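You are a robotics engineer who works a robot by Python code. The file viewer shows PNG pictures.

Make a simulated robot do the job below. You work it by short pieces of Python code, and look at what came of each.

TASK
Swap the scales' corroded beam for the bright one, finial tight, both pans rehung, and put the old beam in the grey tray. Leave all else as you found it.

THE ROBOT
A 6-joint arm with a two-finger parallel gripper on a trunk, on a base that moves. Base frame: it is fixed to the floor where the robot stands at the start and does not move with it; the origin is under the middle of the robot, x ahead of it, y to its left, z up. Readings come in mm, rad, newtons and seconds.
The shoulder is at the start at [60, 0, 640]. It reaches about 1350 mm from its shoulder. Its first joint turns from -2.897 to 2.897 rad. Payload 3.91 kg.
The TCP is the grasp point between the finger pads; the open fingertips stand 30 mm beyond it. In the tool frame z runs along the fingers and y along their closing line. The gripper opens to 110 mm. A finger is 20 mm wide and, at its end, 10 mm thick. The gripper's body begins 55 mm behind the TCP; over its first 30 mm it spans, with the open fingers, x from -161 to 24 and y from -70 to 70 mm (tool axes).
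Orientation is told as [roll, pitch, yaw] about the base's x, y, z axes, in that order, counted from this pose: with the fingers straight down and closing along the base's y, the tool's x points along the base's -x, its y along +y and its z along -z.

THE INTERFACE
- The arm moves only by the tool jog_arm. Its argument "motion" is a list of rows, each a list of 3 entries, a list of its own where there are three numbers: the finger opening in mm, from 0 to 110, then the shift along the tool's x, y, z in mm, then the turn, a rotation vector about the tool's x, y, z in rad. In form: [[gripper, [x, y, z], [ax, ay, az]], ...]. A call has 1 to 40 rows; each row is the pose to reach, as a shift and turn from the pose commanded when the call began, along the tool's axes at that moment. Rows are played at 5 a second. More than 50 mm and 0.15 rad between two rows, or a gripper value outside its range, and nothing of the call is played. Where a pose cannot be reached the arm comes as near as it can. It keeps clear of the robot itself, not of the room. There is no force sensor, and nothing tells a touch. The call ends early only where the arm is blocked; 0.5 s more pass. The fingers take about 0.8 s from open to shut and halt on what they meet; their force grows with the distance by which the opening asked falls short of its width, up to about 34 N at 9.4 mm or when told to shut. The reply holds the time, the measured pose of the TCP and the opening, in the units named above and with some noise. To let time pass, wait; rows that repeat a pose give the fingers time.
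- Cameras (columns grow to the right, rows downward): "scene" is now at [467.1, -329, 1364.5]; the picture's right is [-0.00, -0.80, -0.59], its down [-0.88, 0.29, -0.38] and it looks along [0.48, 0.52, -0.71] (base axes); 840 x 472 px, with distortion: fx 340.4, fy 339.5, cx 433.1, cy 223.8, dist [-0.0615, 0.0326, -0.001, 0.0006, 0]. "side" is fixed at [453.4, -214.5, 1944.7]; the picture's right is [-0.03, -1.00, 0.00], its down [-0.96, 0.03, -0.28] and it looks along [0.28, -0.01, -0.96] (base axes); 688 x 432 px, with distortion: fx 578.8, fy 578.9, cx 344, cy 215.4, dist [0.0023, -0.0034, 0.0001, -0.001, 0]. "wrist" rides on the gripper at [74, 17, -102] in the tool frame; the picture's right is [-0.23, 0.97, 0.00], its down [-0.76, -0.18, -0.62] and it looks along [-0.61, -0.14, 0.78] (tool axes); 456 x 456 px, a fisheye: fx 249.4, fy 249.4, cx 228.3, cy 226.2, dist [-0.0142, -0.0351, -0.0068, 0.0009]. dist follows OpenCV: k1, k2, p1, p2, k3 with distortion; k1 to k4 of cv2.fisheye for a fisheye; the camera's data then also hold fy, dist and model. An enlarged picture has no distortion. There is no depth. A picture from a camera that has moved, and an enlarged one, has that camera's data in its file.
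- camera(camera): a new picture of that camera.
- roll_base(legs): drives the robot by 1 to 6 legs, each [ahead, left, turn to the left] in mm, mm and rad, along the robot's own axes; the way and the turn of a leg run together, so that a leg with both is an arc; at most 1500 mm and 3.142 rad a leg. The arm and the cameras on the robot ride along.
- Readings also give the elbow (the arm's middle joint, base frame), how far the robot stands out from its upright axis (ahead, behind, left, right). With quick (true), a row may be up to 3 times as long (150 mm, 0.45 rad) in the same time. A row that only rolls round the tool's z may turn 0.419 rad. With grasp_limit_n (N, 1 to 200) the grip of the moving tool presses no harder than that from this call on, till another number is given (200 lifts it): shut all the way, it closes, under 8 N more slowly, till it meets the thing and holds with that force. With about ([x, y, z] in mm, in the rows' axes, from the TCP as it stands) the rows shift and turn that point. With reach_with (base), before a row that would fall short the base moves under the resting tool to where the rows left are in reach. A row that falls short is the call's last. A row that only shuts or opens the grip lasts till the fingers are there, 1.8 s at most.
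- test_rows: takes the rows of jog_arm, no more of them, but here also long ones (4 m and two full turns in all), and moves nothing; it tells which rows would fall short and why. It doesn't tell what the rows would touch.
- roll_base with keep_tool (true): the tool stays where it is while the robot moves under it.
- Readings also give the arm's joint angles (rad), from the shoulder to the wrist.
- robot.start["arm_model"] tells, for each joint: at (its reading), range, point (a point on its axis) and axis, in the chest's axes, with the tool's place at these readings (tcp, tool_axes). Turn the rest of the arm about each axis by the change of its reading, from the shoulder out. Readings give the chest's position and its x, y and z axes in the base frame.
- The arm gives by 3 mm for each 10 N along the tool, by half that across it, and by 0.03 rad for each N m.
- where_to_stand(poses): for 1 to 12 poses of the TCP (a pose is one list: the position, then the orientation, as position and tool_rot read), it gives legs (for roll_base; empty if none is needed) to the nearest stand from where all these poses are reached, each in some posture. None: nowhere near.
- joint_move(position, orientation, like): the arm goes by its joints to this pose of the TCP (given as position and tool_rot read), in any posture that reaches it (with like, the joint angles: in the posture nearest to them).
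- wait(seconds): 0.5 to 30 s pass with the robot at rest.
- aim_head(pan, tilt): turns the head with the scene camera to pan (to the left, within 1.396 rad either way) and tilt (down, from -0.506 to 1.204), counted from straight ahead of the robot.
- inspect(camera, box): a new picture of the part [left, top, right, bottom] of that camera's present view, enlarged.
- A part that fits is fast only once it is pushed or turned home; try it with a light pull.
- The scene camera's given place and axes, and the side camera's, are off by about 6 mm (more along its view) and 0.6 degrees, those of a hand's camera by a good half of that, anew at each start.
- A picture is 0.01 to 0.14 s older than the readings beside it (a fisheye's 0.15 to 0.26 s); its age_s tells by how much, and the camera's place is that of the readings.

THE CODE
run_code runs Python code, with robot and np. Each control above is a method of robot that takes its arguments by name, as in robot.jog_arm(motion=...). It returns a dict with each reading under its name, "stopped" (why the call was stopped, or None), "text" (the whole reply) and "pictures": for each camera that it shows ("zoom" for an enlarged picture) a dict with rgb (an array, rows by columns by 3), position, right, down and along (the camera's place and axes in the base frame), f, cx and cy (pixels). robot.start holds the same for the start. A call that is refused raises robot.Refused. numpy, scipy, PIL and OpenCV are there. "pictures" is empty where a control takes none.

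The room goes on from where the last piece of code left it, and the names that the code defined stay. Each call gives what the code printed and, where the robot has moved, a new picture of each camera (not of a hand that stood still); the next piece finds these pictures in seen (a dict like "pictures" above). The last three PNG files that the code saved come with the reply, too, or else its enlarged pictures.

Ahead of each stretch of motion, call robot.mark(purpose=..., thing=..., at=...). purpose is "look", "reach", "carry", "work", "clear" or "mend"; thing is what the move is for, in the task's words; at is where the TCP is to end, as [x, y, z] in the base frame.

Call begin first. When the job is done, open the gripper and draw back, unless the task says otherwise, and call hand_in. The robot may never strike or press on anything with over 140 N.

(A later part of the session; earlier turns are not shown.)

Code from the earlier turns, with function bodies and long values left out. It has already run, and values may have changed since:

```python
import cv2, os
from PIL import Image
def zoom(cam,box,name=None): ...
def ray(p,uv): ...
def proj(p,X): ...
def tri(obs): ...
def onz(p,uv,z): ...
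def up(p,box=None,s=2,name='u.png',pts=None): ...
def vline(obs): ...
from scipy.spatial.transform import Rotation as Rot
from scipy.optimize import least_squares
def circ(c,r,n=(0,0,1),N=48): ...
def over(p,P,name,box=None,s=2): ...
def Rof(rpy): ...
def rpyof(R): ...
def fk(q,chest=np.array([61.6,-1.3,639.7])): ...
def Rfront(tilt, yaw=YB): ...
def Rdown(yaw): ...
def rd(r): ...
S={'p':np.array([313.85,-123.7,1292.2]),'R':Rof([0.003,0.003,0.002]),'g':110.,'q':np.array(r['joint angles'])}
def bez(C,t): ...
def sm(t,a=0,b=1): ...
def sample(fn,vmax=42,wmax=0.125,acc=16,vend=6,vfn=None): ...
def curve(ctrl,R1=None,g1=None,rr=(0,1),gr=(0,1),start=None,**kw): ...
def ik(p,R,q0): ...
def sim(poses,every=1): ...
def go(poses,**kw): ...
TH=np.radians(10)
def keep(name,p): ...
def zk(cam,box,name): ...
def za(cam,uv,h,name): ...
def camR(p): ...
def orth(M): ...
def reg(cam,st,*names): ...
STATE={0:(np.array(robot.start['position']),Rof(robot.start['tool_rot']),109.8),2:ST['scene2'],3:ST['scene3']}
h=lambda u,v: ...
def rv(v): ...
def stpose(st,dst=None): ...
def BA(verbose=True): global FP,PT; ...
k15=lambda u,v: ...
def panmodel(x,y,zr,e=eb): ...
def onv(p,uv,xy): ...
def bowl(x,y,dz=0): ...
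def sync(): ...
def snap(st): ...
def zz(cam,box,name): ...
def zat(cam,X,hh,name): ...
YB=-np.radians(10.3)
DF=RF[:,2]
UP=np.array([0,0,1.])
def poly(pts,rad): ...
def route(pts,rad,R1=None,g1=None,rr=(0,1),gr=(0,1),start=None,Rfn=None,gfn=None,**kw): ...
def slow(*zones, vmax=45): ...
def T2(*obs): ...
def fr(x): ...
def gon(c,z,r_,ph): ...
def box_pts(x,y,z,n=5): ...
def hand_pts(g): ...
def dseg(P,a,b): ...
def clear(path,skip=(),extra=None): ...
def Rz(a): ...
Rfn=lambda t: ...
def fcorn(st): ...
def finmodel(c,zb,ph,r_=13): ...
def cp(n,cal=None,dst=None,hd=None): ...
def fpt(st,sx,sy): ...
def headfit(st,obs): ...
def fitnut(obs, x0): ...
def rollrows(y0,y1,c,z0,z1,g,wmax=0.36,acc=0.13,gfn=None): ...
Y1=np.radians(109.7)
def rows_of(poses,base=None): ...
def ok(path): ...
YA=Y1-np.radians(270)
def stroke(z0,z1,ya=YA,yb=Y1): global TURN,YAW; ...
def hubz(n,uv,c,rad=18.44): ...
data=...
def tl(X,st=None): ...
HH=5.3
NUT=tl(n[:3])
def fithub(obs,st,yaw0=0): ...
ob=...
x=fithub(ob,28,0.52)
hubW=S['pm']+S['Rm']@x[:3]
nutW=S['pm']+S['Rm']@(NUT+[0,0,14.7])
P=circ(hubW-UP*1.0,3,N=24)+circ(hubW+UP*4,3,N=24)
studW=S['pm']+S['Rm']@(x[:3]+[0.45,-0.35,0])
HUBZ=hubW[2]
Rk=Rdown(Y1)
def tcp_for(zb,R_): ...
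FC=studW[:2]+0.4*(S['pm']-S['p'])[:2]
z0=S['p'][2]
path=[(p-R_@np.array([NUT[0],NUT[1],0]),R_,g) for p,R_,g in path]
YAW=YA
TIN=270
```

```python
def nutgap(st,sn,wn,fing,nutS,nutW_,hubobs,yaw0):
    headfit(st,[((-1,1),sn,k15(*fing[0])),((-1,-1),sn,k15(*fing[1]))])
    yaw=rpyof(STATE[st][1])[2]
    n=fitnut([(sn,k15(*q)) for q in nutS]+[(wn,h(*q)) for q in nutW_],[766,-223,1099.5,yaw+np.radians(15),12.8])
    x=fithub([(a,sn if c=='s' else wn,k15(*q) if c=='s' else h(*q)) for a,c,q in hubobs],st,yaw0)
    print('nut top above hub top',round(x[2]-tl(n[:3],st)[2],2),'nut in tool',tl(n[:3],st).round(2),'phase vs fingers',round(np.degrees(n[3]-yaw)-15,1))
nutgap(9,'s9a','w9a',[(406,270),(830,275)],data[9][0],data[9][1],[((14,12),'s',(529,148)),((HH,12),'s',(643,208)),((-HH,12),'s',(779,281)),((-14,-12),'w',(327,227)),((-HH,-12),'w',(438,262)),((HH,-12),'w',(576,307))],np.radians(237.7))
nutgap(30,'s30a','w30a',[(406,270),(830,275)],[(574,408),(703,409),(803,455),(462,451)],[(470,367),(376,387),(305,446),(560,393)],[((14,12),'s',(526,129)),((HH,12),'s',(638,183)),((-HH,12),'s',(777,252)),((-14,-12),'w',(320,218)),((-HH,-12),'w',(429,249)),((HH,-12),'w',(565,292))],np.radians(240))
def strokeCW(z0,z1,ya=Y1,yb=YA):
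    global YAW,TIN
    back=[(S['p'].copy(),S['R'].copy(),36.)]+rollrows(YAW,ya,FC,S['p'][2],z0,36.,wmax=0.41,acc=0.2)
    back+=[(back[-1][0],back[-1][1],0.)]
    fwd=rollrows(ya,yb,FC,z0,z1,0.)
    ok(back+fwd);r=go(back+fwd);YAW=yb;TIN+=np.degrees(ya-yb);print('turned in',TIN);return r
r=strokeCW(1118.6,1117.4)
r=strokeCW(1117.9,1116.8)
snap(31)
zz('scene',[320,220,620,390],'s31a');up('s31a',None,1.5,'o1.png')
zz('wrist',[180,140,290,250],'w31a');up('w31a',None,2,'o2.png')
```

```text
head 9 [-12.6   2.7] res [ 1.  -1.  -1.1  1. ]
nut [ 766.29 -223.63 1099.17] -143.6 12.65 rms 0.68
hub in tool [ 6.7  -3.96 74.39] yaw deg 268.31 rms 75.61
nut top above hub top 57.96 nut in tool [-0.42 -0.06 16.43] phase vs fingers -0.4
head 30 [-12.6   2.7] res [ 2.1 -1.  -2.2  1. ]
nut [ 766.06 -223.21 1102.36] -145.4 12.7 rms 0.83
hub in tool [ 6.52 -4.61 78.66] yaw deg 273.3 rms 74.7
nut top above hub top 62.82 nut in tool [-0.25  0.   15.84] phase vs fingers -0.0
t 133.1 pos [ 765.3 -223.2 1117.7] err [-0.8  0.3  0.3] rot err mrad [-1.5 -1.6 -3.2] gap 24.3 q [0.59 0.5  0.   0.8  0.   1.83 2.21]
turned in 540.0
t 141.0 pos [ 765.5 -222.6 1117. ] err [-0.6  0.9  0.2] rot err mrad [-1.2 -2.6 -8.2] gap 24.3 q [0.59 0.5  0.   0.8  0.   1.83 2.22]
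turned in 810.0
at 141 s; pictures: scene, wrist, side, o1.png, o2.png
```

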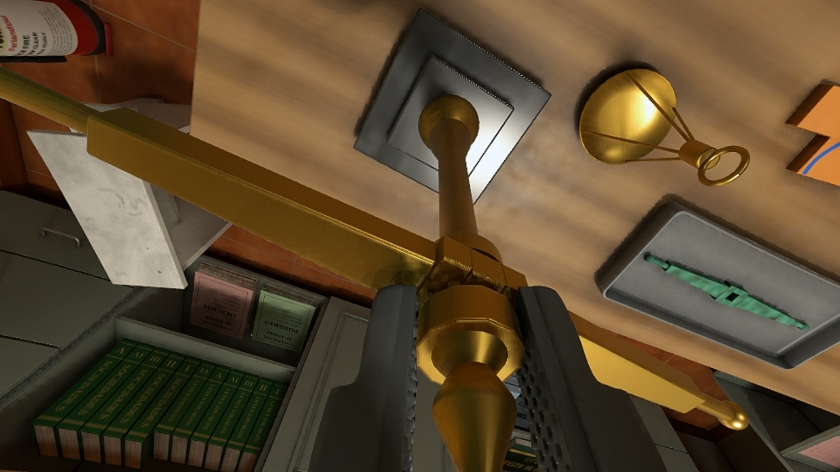

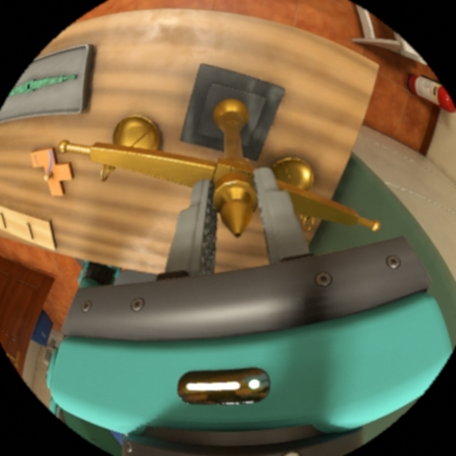

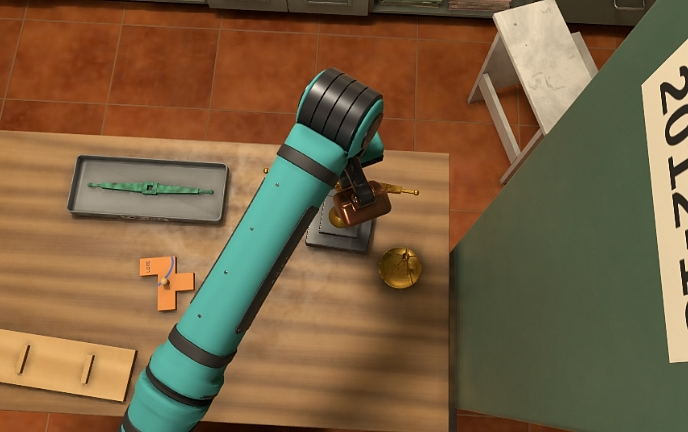

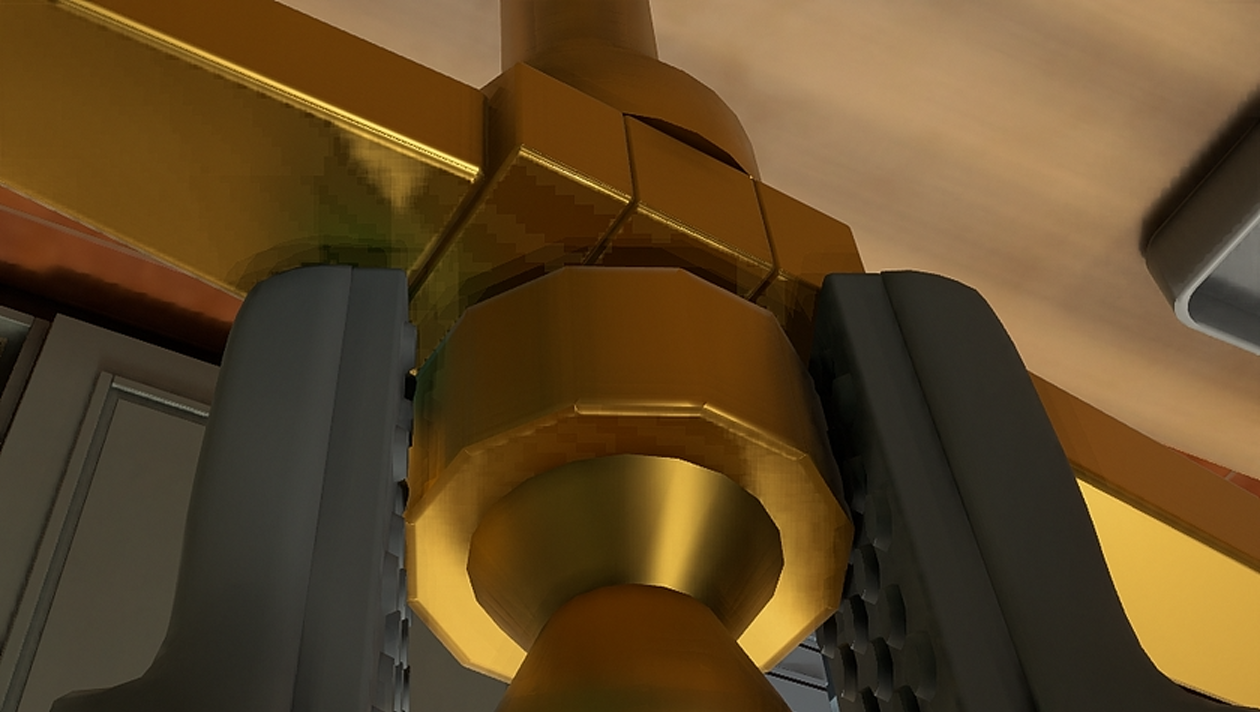

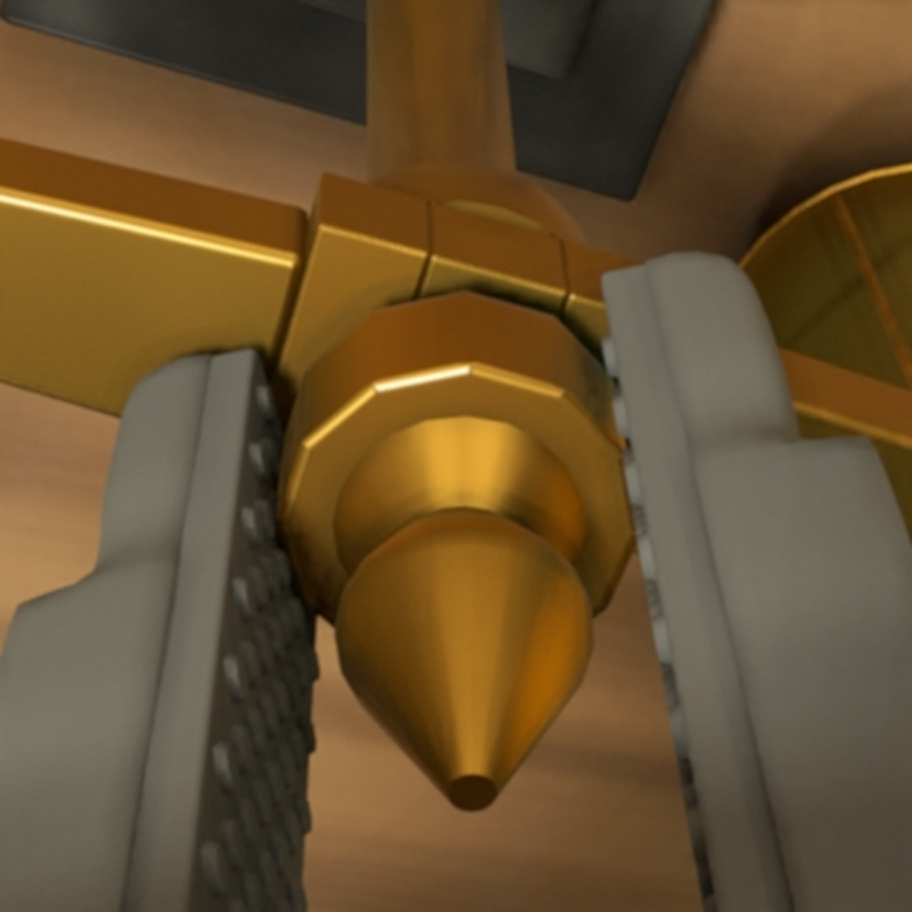

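```python
nutgap(9,'s9a','w9a',[(406,270),(830,275)],data[9][0],data[9][1],[((14,12),'s',(529,148)),((HH,12),'s',(643,208)),((-HH,12),'s',(779,281)),((-14,-12),'w',(327,227)),((-HH,-12),'w',(438,262)),((HH,-12),'w',(576,307))],np.radians(122))
nutgap(30,'s30a','w30a',[(406,270),(830,275)],[(574,408),(703,409),(803,455),(462,451)],[(470,367),(376,387),(305,446),(560,393)],[((14,12),'s',(526,129)),((HH,12),'s',(638,183)),((-HH,12),'s',(777,252)),((-14,-12),'w',(320,218)),((-HH,-12),'w',(429,249)),((HH,-12),'w',(565,292))],np.radians(120))
nutgap(31,'s31a','w31a',[(406,270),(830,275)],[(576,410),(705,411),(805,458),(464,453)],[(471,368),(377,388),(305,447),(561,394)],[((14,12),'s',(521,147)),((HH,12),'s',(635,202)),((-HH,12),'s',(779,271)),((-14,-12),'w',(319,225)),((-HH,-12),'w',(430,254)),((HH,-12),'w',(568,295))],np.radians(120))
```

```text
head 9 [-12.6   2.7] res [ 1.  -1.  -1.1  1. ]
nut [ 766.29 -223.63 1099.17] -143.6 12.65 rms 0.68
hub in tool [-0.39  0.1  31.46] yaw deg 121.25 rms 1.5
nut top above hub top 15.03 nut in tool [-0.42 -0.06 16.43] phase vs fingers -0.4
head 30 [-12.6   2.7] res [ 2.1 -1.  -2.2  1. ]
nut [ 766.06 -223.21 1102.36] -145.4 12.7 rms 0.83
hub in tool [-0.43 -0.21 33.81] yaw deg 119.62 rms 1.61
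nut top above hub top 17.97 nut in tool [-0.25  0.   15.84] phase vs fingers -0.0
head 31 [-12.6   2.7] res [ 2.1 -1.  -2.2  1. ]
nut [ 765.28 -222.68 1101.29] -146.1 12.69 rms 0.85
hub in tool [-0.15 -0.05 32.25] yaw deg 119.25 rms 1.33
nut top above hub top 16.54 nut in tool [-0.27 -0.03 15.7 ] phase vs fingers -0.3
at 141 s; pictures: none, as the robot has not moved
```

```python
r=strokeCW(1118.1,1117.3)
r=strokeCW(1117.4,1116.8,ya=YA+np.radians(210),yb=YA)
snap(32)
zz('scene',[320,220,620,390],'s32a');up('s32a',None,1.5,'o1.png')
zz('wrist',[180,140,290,250],'w32a');up('w32a',None,2,'o2.png')
```

```text
t 148.8 pos [ 765.4 -222.8 1117.4] err [-0.7  0.7  0.1] rot err mrad [ 0.3 -0.9 -1.2] gap 24.3 q [0.59 0.5  0.   0.8  0.   1.83 2.21]
turned in 1080.0
t 155.1 pos [ 765.7 -222.7 1116.5] err [-0.4  0.8 -0.3] rot err mrad [ 2.6 -1.2 -3.2] gap 24.3 q [0.59 0.5  0.   0.8  0.   1.83 2.21]
turned in 1290.0
at 155 s; pictures: scene, wrist, side, o1.png, o2.png
```

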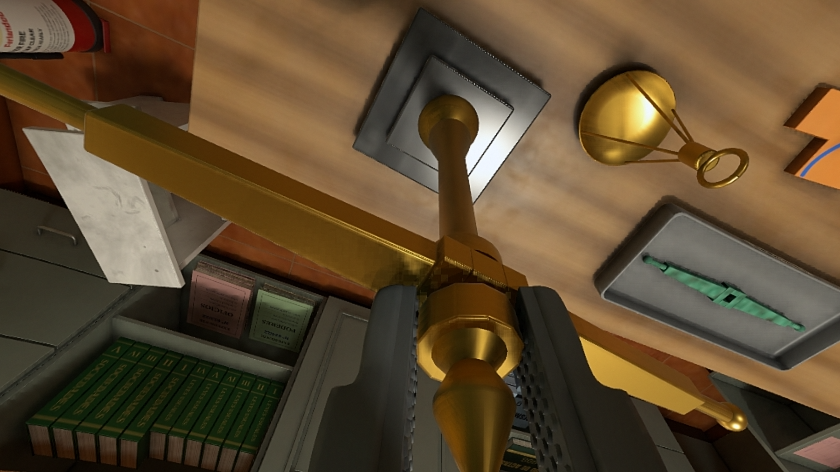

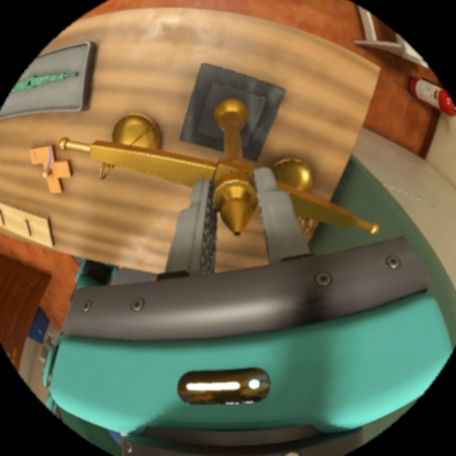

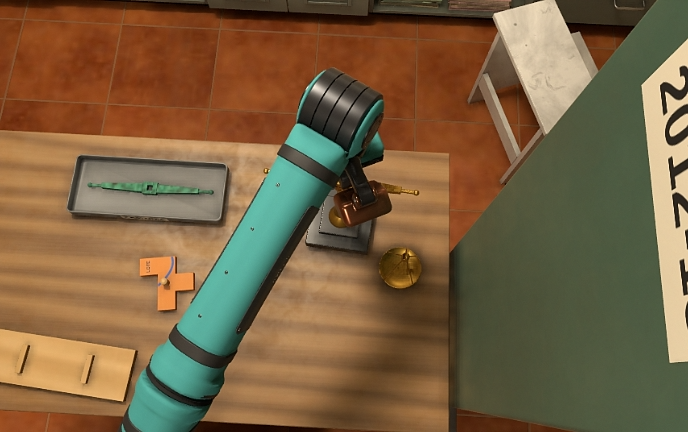

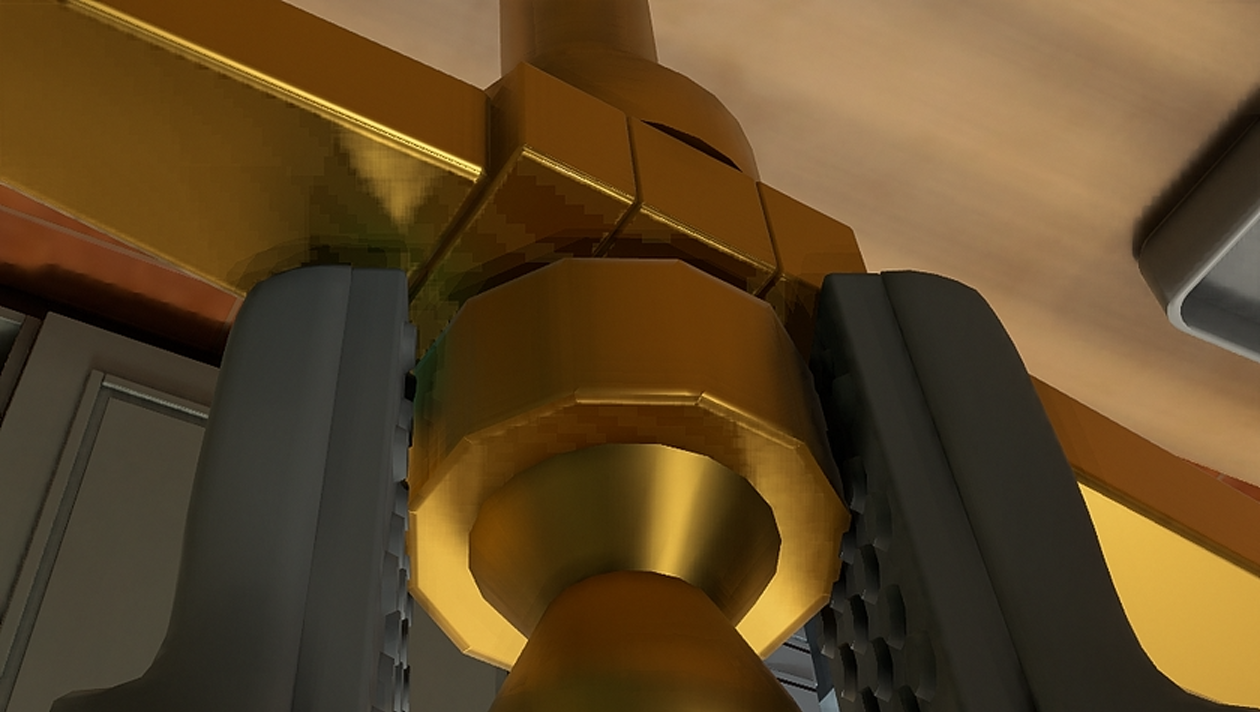

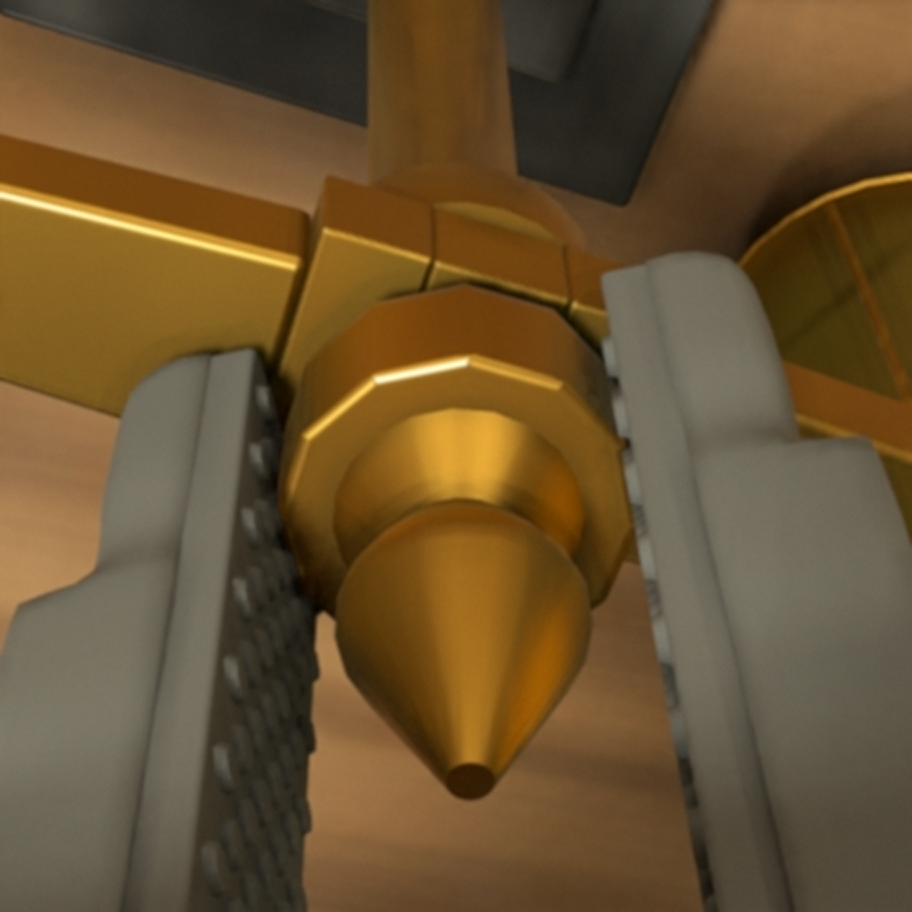

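```python
nutgap(32,'s32a','w32a',[(406,270),(830,275)],[(576,398),(702,399),(800,445),(466,441)],[(470,359),(376,379),(305,437),(560,385)],[((14,12),'s',(524,148)),((HH,12),'s',(639,203)),((-HH,12),'s',(780,273)),((-14,-12),'w',(324,229)),((-HH,-12),'w',(434,260)),((HH,-12),'w',(572,303))],np.radians(120))
def gray(p): return cv2.cvtColor(np.ascontiguousarray(p['rgb']),cv2.COLOR_RGB2GRAY).astype(np.float32)
ref=gray(zoom('side',[395,178,425,200]))
def ballshift():
    g=gray(zoom('side',[395,178,425,200]))
    t=ref[150:300,380:560];m=cv2.matchTemplate(g,t,cv2.TM_CCOEFF_NORMED);_,v,_,l=cv2.minMaxLoc(m);return (l[0]-380,l[1]-150),round(v,2)
Image.fromarray(ref.astype(np.uint8)).save('o3.png')
r=strokeCW(1116.9,1116.7,ya=YA+np.radians(180),yb=YA+np.radians(120))
print(ballshift())
def step(deg):
    global YAW,TIN
    a=np.radians(deg);p=S['p'].copy()
    r=go([(p,Rdown(YAW-a*t),0.) for t in (0.3,0.7,1)]);YAW-=a;TIN+=deg
    e=1000*Rot.from_matrix(S['Rm']@S['R'].T).as_rotvec()[2]
    b=ballshift();print('in',TIN,'lag mrad',round(e,1),'gap',S['gap'],'ball',b);return e,b
for i in range(5):
    e,b=step(20)
    if e>9 or S['gap']>24.7 or np.hypot(*b[0])>6: break
snap(33)
zz('scene',[320,220,620,390],'s33a');up('s33a',None,1.5,'o1.png')
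zz('wrist',[180,140,290,250],'w33a');up('w33a',None,2,'o2.png')
```

```text
head 32 [-12.6   2.7] res [ 2.1 -1.  -2.2  1. ]
nut [ 765.62 -222.65 1099.73] -145.8 12.64 rms 0.78
hub in tool [-0.44  0.02 31.79] yaw deg 120.04 rms 1.47
nut top above hub top 15.01 nut in tool [-0.1  -0.04 16.77] phase vs fingers -0.3
t 160.0 pos [ 765.9 -224.2 1116.6] err [-0.2 -0.7 -0.1] rot err mrad [ 1.1  4.3 -0.6] gap 24.3 q [0.59 0.5  0.   0.8  0.   1.84 0.11]
turned in 1350.0
((0, 0), 0.99)
t 161.2 pos [ 766.  -224.2 1116.5] err [-0.1 -0.7 -0.2] rot err mrad [ 4.2  4.7 -1.6] gap 24.3 q [0.59 0.5  0.   0.8  0.   1.84 0.47]
in 1370.0 lag mrad -1.6 gap 24.3 ball ((0, 0), 0.61)
t 162.2 pos [ 766.1 -224.2 1116.5] err [-0.  -0.7 -0.2] rot err mrad [2.5 3.5 0.5] gap 24.3 q [0.59 0.5  0.   0.8  0.   1.84 0.81]
in 1390.0 lag mrad 0.5 gap 24.3 ball ((0, 0), 0.61)
t 163.3 pos [ 766.2 -224.3 1116.4] err [ 0.1 -0.8 -0.3] rot err mrad [2.3 1.6 0.6] gap 24.3 q [0.59 0.5  0.   0.8  0.   1.84 1.16]
in 1410.0 lag mrad 0.6 gap 24.3 ball ((1, 0), 0.62)
t 164.4 pos [ 766.3 -224.3 1116.4] err [ 0.2 -0.8 -0.3] rot err mrad [ 2.7  0.7 -1.4] gap 24.3 q [0.59 0.5  0.   0.8  0.   1.84 1.51]
in 1430.0 lag mrad -1.4 gap 24.3 ball ((0, 0), 0.99)
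t 165.5 pos [ 766.4 -224.3 1116.3] err [ 0.3 -0.8 -0.4] rot err mrad [ 0.8  0.6 -3.3] gap 24.3 q [0.59 0.5  0.   0.8  0.   1.83 1.86]
in 1450.0 lag mrad -3.3 gap 24.3 ball ((0, 1), 0.99)
at 166 s; pictures: scene, wrist, side, o3.png, o1.png, o2.png
```

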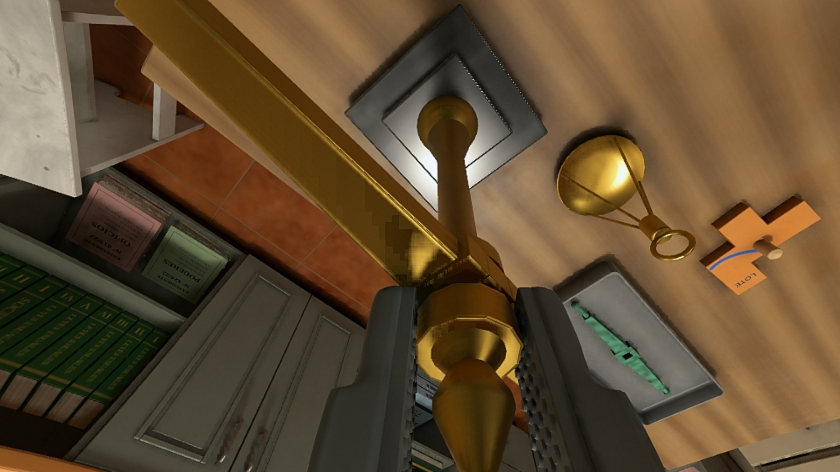

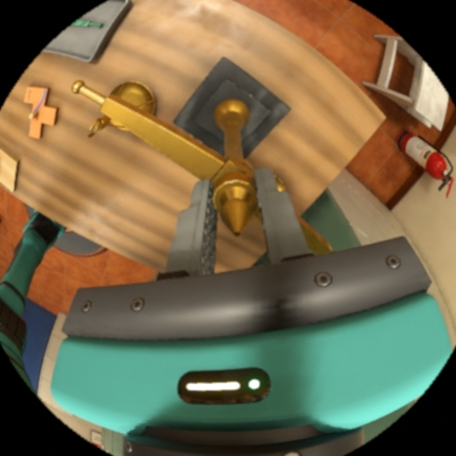

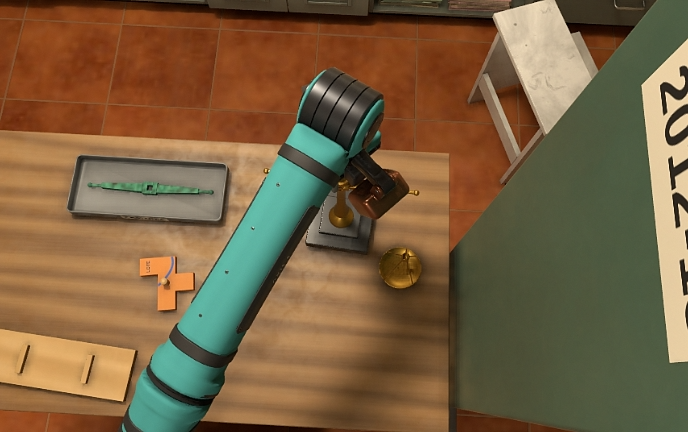

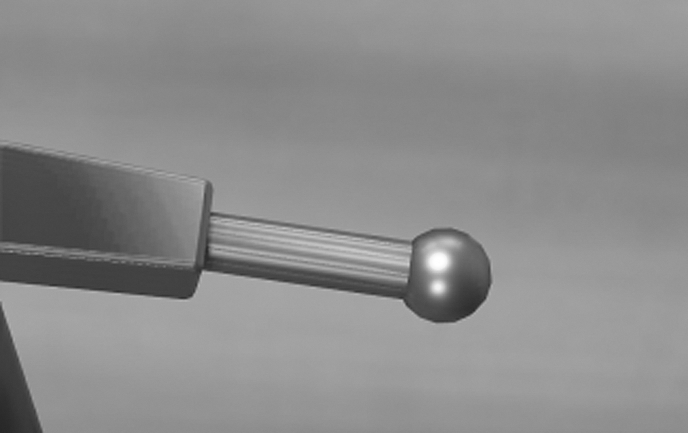

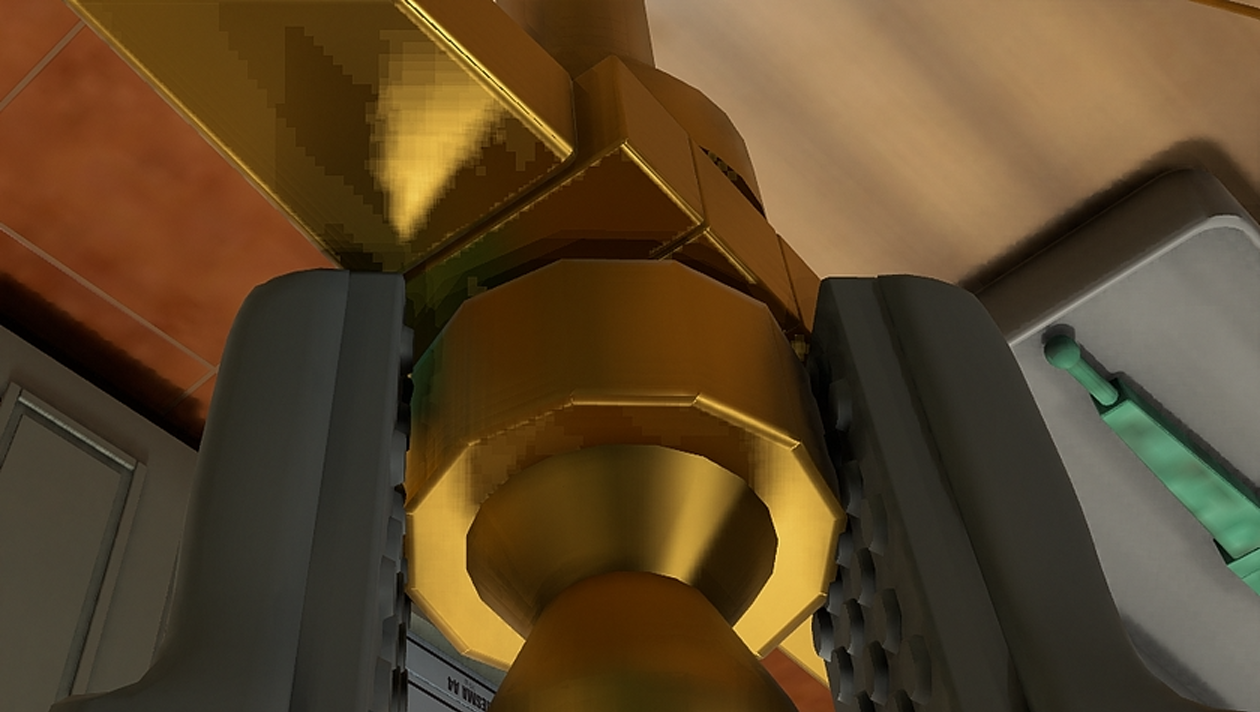

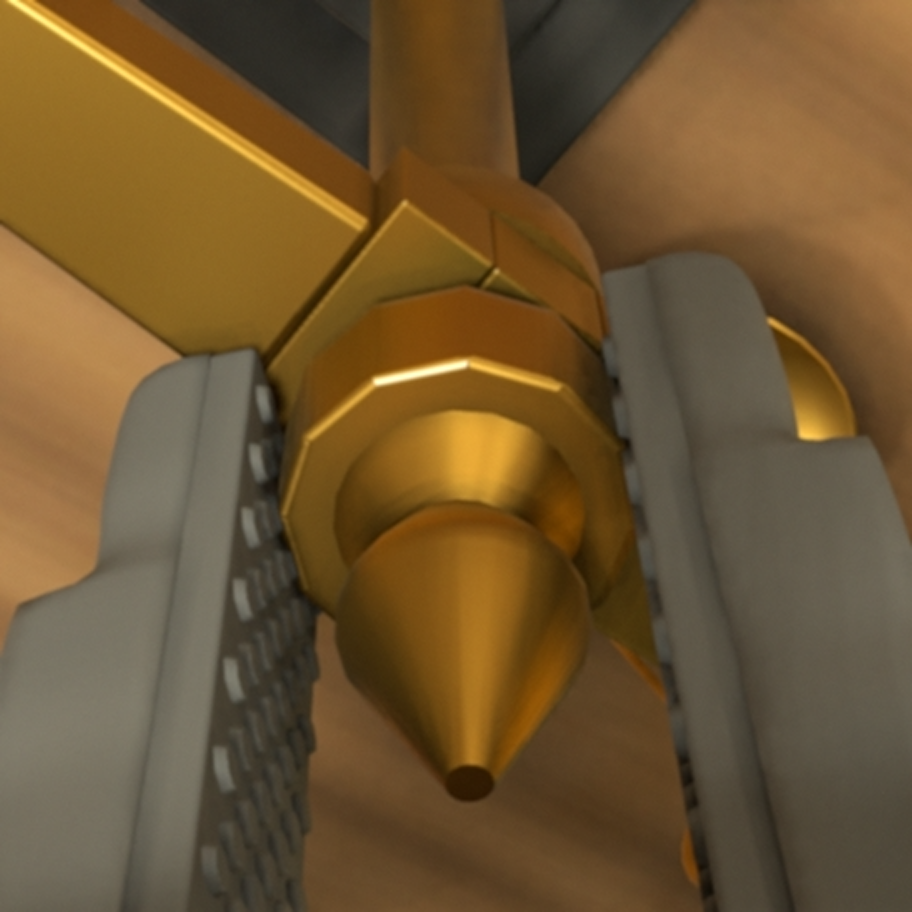

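```python
nutgap(33,'s33a','w33a',[(404,274),(822,279)],[(572,399),(698,400),(796,446),(470,442)],[(469,361),(375,381),(305,439),(559,387)],[((14,12),'s',(624,143)),((HH,12),'s',(706,225)),((-14,-12),'w',(406,204)),((-HH,-12),'w',(494,269))],np.radians(140))
for i in range(2):
    e,b=step(20)
    if e>9 or S['gap']>24.7 or np.hypot(*b[0])>6: break
snap(34)
zz('scene',[320,220,620,390],'s34a');up('s34a',None,1.5,'o1.png')
zz('wrist',[180,140,290,250],'w34a');up('w34a',None,2,'o2.png')
```

```text
head 33 [-10.7   1.3] res [ 0.2 -0.9 -0.2  0.8]
nut [ 766.1  -224.27 1099.29] -126.0 12.48 rms 1.02
hub in tool [-0.61 -0.05 31.24] yaw deg 139.82 rms 1.8
nut top above hub top 14.24 nut in tool [-0.21 -0.2  17.01] phase vs fingers -0.5
t 166.7 pos [ 766.1 -224.6 1116.3] err [-0.  -1.1 -0.4] rot err mrad [2.4 5.1 8.8] gap 24.6 q [ 0.59  0.51  0.    0.8  -0.    1.84  2.2 ]
in 1470.0 lag mrad 8.8 gap 24.6 ball ((1, 1), 0.99)
t 167.9 pos [ 765.8 -224.5 1116.5] err [-0.3 -1.  -0.2] rot err mrad [-3.   6.   3.7] gap 25.0 q [ 0.59  0.5   0.    0.8  -0.    1.84  2.55]
in 1490.0 lag mrad 3.7 gap 25.0 ball ((0, 2), 0.99)
at 168 s; pictures: scene, wrist, side, o1.png, o2.png
```

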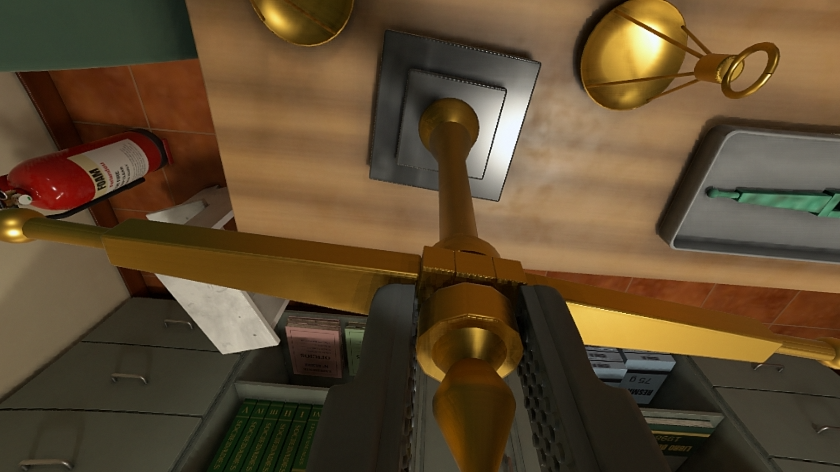

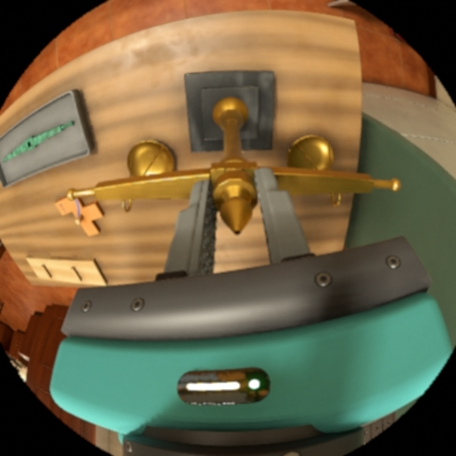

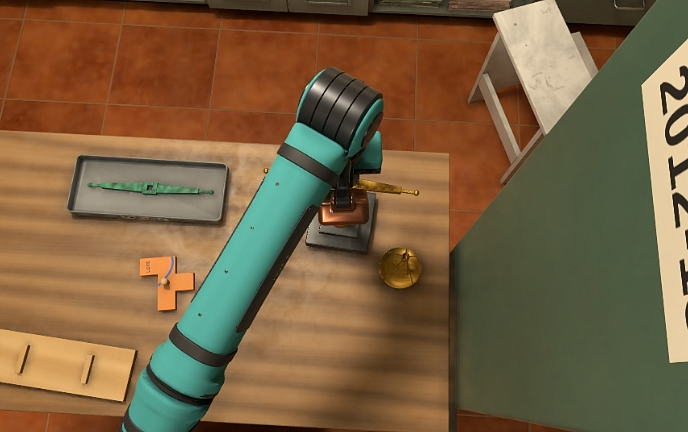

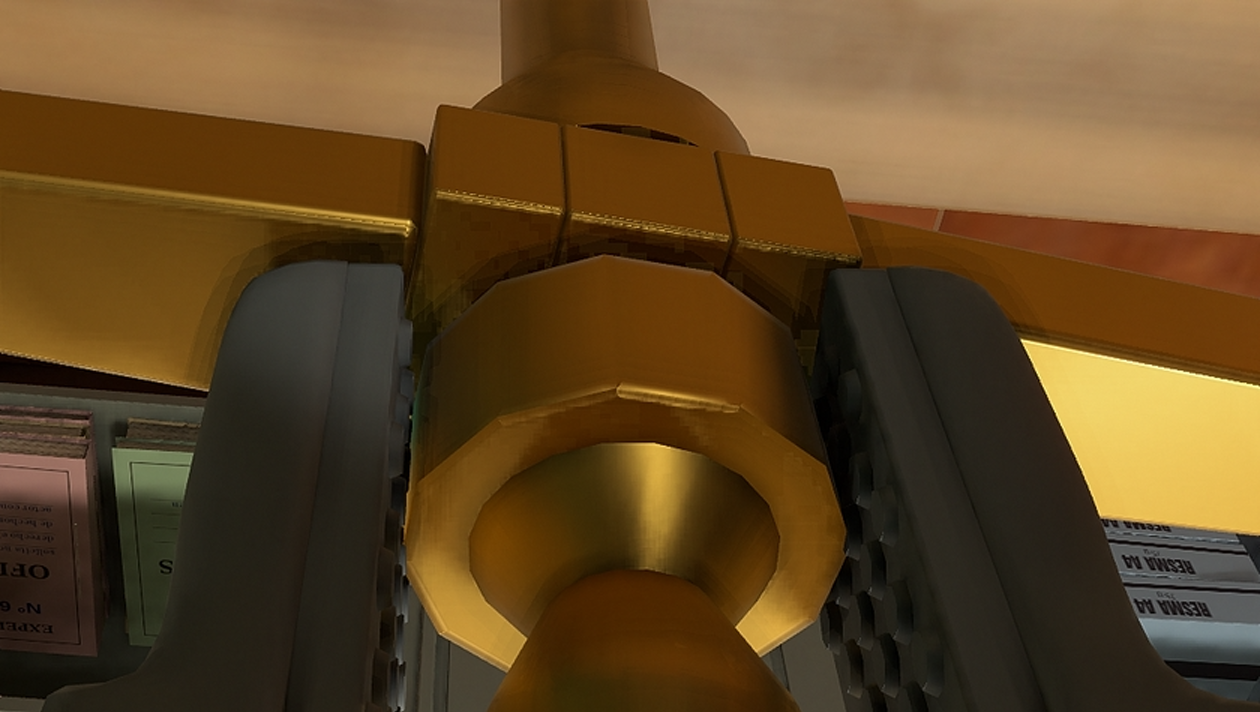

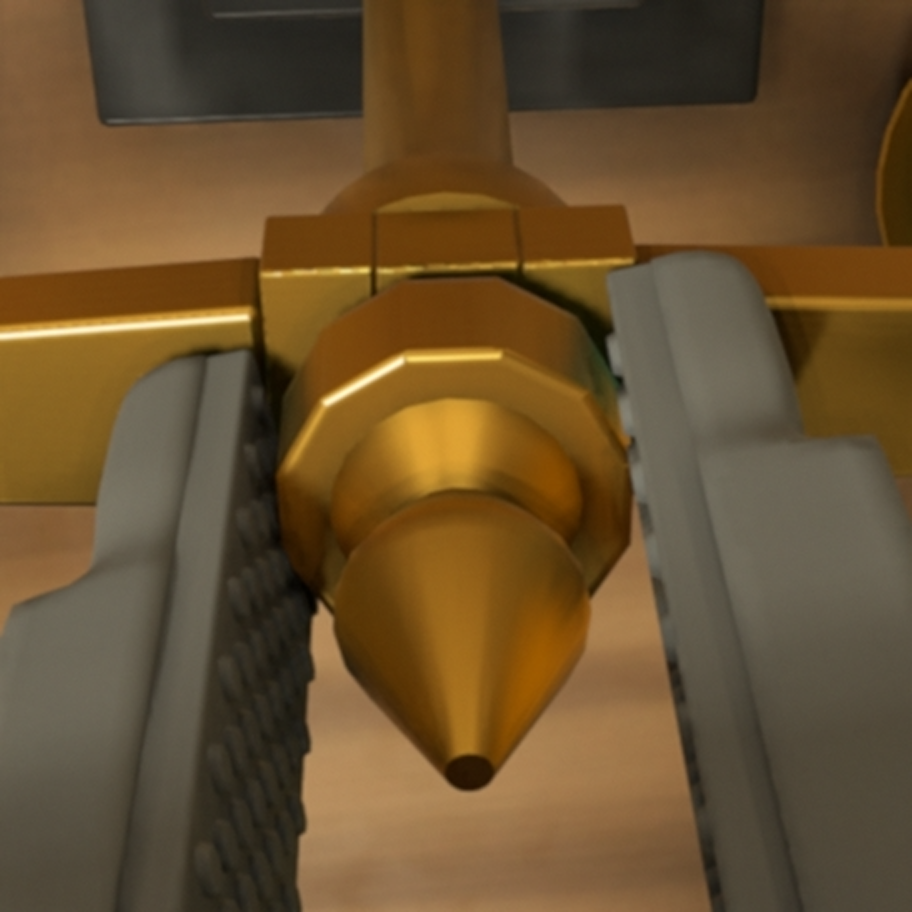

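```python
headfit(34,[((-1,1),'s34a',k15(402,266)),((-1,-1),'s34a',k15(832,270))])
yaw=rpyof(S['Rm'])[2]
n34=fitnut([('s34a',k15(*q)) for q in [(618,392),(741,409),(497,412)]]+[('w34a',h(*q)) for q in [(406,356),(501,354),(324,403),(585,394),(280,477)]],[766,-224,1099,yaw+np.radians(5),12.7])
x=fithub([((14,12),'s34a',k15(433,193)),((HH,12),'s34a',k15(566,211)),((-HH,12),'s34a',k15(733,241)),((-14,12),'s34a',k15(861,262)),((-14,-12),'w34a',h(261,274)),((-HH,-12),'w34a',h(373,269)),((HH,-12),'w34a',h(521,265)),((14,-12),'w34a',h(634,261))],34,np.radians(100))
print('height',x[2]-tl(n34[:3])[2],'phase world',np.degrees(n34[3])%30,'phase vs hub',(np.degrees(n34[3]-yaw)+np.degrees(x[3]))%30)
ph=np.degrees(n34[3])-15
ya=np.radians(ph+30*np.round((-130-ph)/30));print(np.degrees(ya))
back=[(S['p'].copy(),S['R'].copy(),36.)]+rollrows(YAW,ya,FC,S['p'][2],S['p'][2]+0.3,36.,wmax=0.41,acc=0.2)
back+=[(back[-1][0],back[-1][1],0.)]
fwd=[(back[-1][0],Rdown(ya-np.radians(a)),0.) for a in (2,5,8,11)]
ok(back+fwd);r=go(back+fwd);YAW=ya-np.radians(11);print(ballshift())
snap(35)
zz('scene',[320,220,620,390],'s35a');up('s35a',None,1.5,'o1.png')
zz('wrist',[180,140,290,250],'w35a');up('w35a',None,2,'o2.png')
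```

```text
head 34 [-12.2   4.3] res [ 0.2 -1.4 -0.4  1.4]
nut [ 766.16 -224.53 1099.47] 183.7 12.77 rms 0.96
hub in tool [ 0.31  0.03 31.71] yaw deg 100.35 rms 1.91
height 14.679483450839708 phase world 3.670700552719552 phase vs hub 14.109300684062333
-131.32929944728045
t 171.2 pos [ 766.3 -224.5 1116.8] err [ 0.2 -1.  -0.2] rot err mrad [ 1.3  4.8 12.1] gap 25.0 q [0.59 0.5  0.   0.8  0.   1.84 1.88]
((0, 2), 0.99)
at 171 s; pictures: scene, wrist, side, o1.png, o2.png
```

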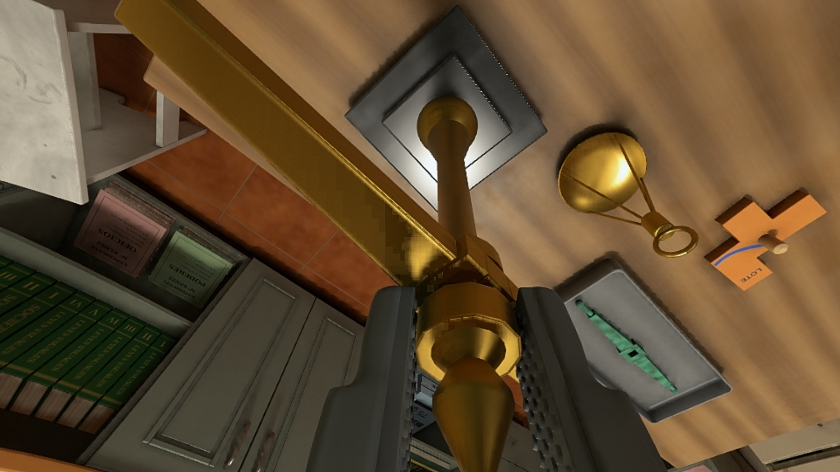

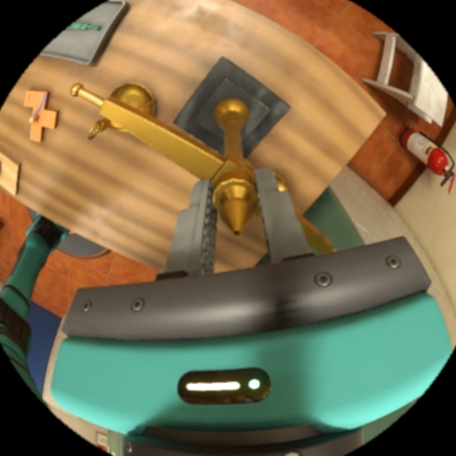

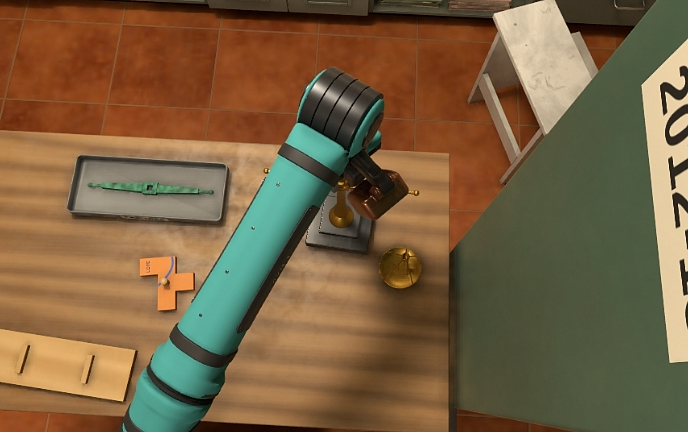

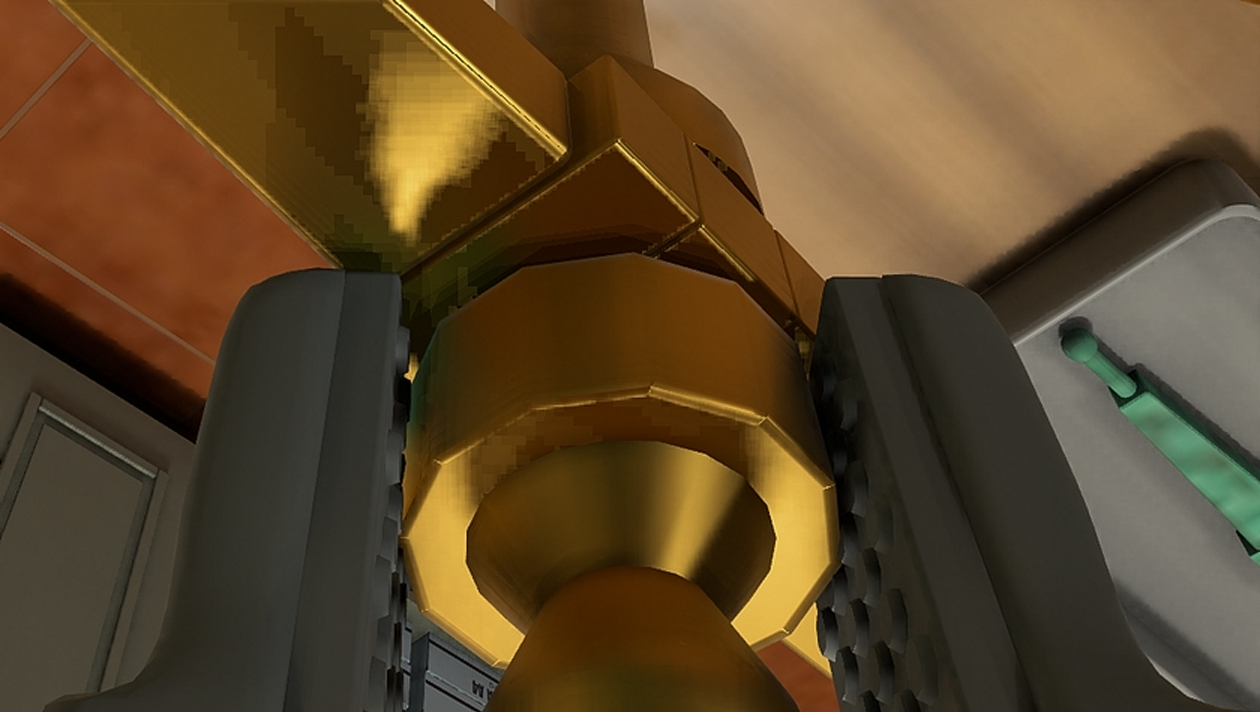

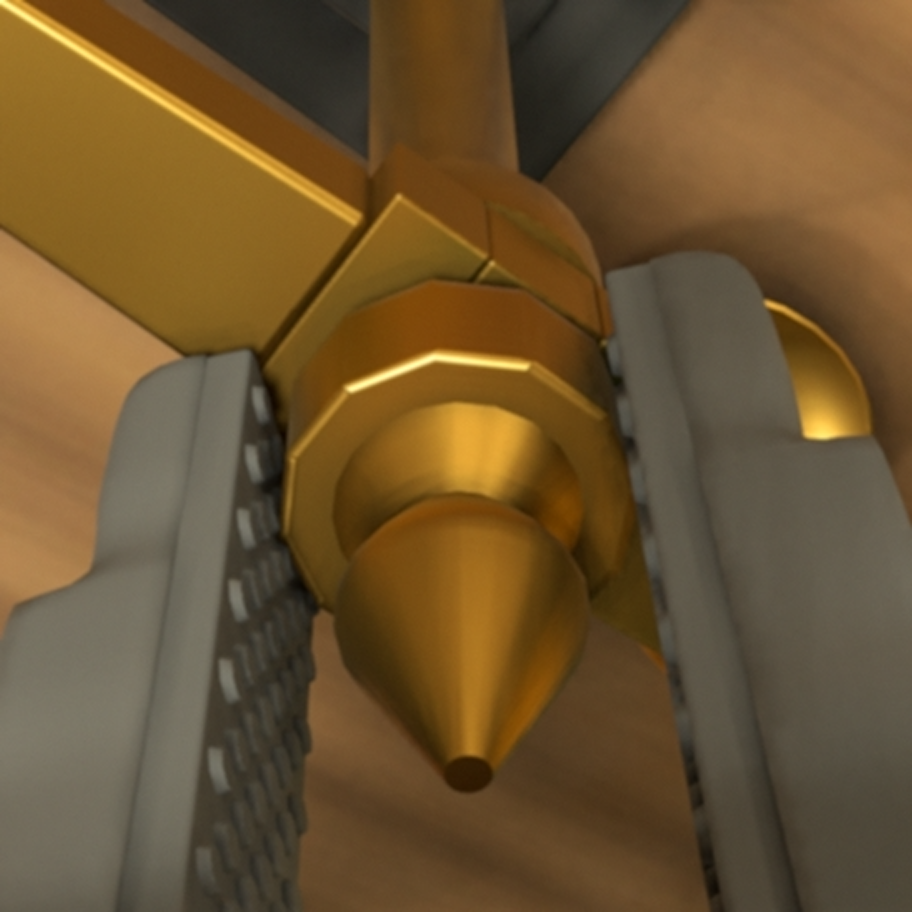

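```python
n35=None
headfit(35,[((-1,1),'s35a',k15(400,274)),((-1,-1),'s35a',k15(828,279))])
yaw=rpyof(S['Rm'])[2]
n35=fitnut([('s35a',k15(*q)) for q in [(651,392),(762,420),(832,488),(533,405),(441,462)]]+[('w35a',h(*q)) for q in [(436,356),(528,366),(347,389),(294,460)]],[766,-224,1099,yaw+np.radians(25),12.7]);print('phase world',np.degrees(n35[3])%30)
robot.mark(purpose='clear',thing='finial',at=[766,-224,1160])
r=go([(S['p'].copy(),S['R'].copy(),50.)])
sync()
gR2=np.array([654.0,-329.6,957.5]);preR2=gR2-48*DF
g0=S['p'].copy();yw=rpyof(S['R'])[2]
Rfn=lambda t:Rfront(np.pi/2-(np.pi/2-TH)*sm(t,0.07,0.87),YB)@Rz((YB-yw)*(1-sm(t,0.14,0.82)))
path=route([np.array([g0[0],g0[1],1164.]),np.array([610,-245,1160.]),gR2-85*DF,preR2],[(20,40),(90,110),(60,28)],Rfn=Rfn,gfn=lambda t:50-14*sm(t,.4,.8),vmax=45,wmax=0.14,acc=14,vfn=slow((g0,20,12)))
sim(path,3);clear(path[3:]);ok(path)
robot.mark(purpose='reach',thing='right pan',at=[float(x) for x in gR2])
r=go(path)
snap(36)
C=gR2+15*DF-0.5*UP
P=panmodel(C[0],C[1],C[2]+19.7)
over(zat('scene',C+12*UP,70,'s36a'),P,'o1.png',None,1.5)
over(zat('wrist',C+8*UP,50,'w36a'),P,'o2.png',None,2)
zz('side',[305,155,375,205],'d36');up('d36',None,1.5,'o3.png')
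```

```text
head 35 [-11.1   1.3] res [-0.3 -1.   0.2  1. ]
nut [ 766.17 -224.36 1099.3 ] -116.4 12.47 rms 1.2
phase world 3.639322510408576
t 171.9 pos [ 765.  -224.1 1117.1] err [-1.1 -0.6  0.1] rot err mrad [ 2.   4.  -5.9] gap 50.0 q [0.59 0.51 0.   0.8  0.   1.84 1.9 ]
0 [ 765. -224. 1125.] 50 [ 0.59  0.53  0.    0.75 -0.    1.86  1.9 ] wrist [ 765. -224. 1330.]
3 [ 734. -228. 1163.] 50 [0.62 0.47 0.   0.77 0.03 1.84 1.86] wrist [ 721. -226. 1368.]
6 [ 682. -236. 1161.] 50 [0.7  0.29 0.   1.07 0.14 1.53 1.46] wrist [ 624. -225. 1357.]
9 [ 652. -242. 1152.] 50 [0.76 0.18 0.   1.26 0.27 1.3  1.01] wrist [ 557. -225. 1333.]
12 [ 629. -251. 1137.] 49 [0.82 0.1  0.   1.42 0.43 1.09 0.51] wrist [ 503. -228. 1297.]
15 [ 612. -260. 1117.] 46 [ 0.88  0.05  0.    1.57  0.66  0.91 -0.05] wrist [ 459. -232. 1251.]
18 [ 599. -270. 1092.] 43 [ 0.93  0.02  0.    1.7   0.97  0.79 -0.71] wrist [ 424. -238. 1195.]
21 [ 589. -283. 1058.] 38 [ 0.97  0.03  0.    1.83  1.39  0.75 -1.46] wrist [ 398. -248. 1124.]
24 [ 581. -310.  987.] 36 [ 1.02  0.1   0.    1.94  1.76  0.84 -2.04] wrist [ 382. -274. 1022.]
27 [ 607. -321.  966.] 36 [ 0.99  0.15  0.    1.92  1.8   0.82 -2.08] wrist [ 409. -285. 1001.]
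{'beam': (47, 0), 'pillar': (40, 0), 'finial': (15, 0), 'panL': (180, 0), 'panR': (21, 24), 'table': (34, 24), 'shelf': (52, 24)}
t 177.8 pos [ 607.9 -321.7  965.4] err [ 0.4 -0.6 -0.4] rot err mrad [ 0.7 -1.9  4.7] gap 35.9 q [ 0.99  0.14  0.    1.92  1.8   0.83 -2.08]
at 178 s; pictures: scene, wrist, side, o1.png, o2.png, o3.png
```

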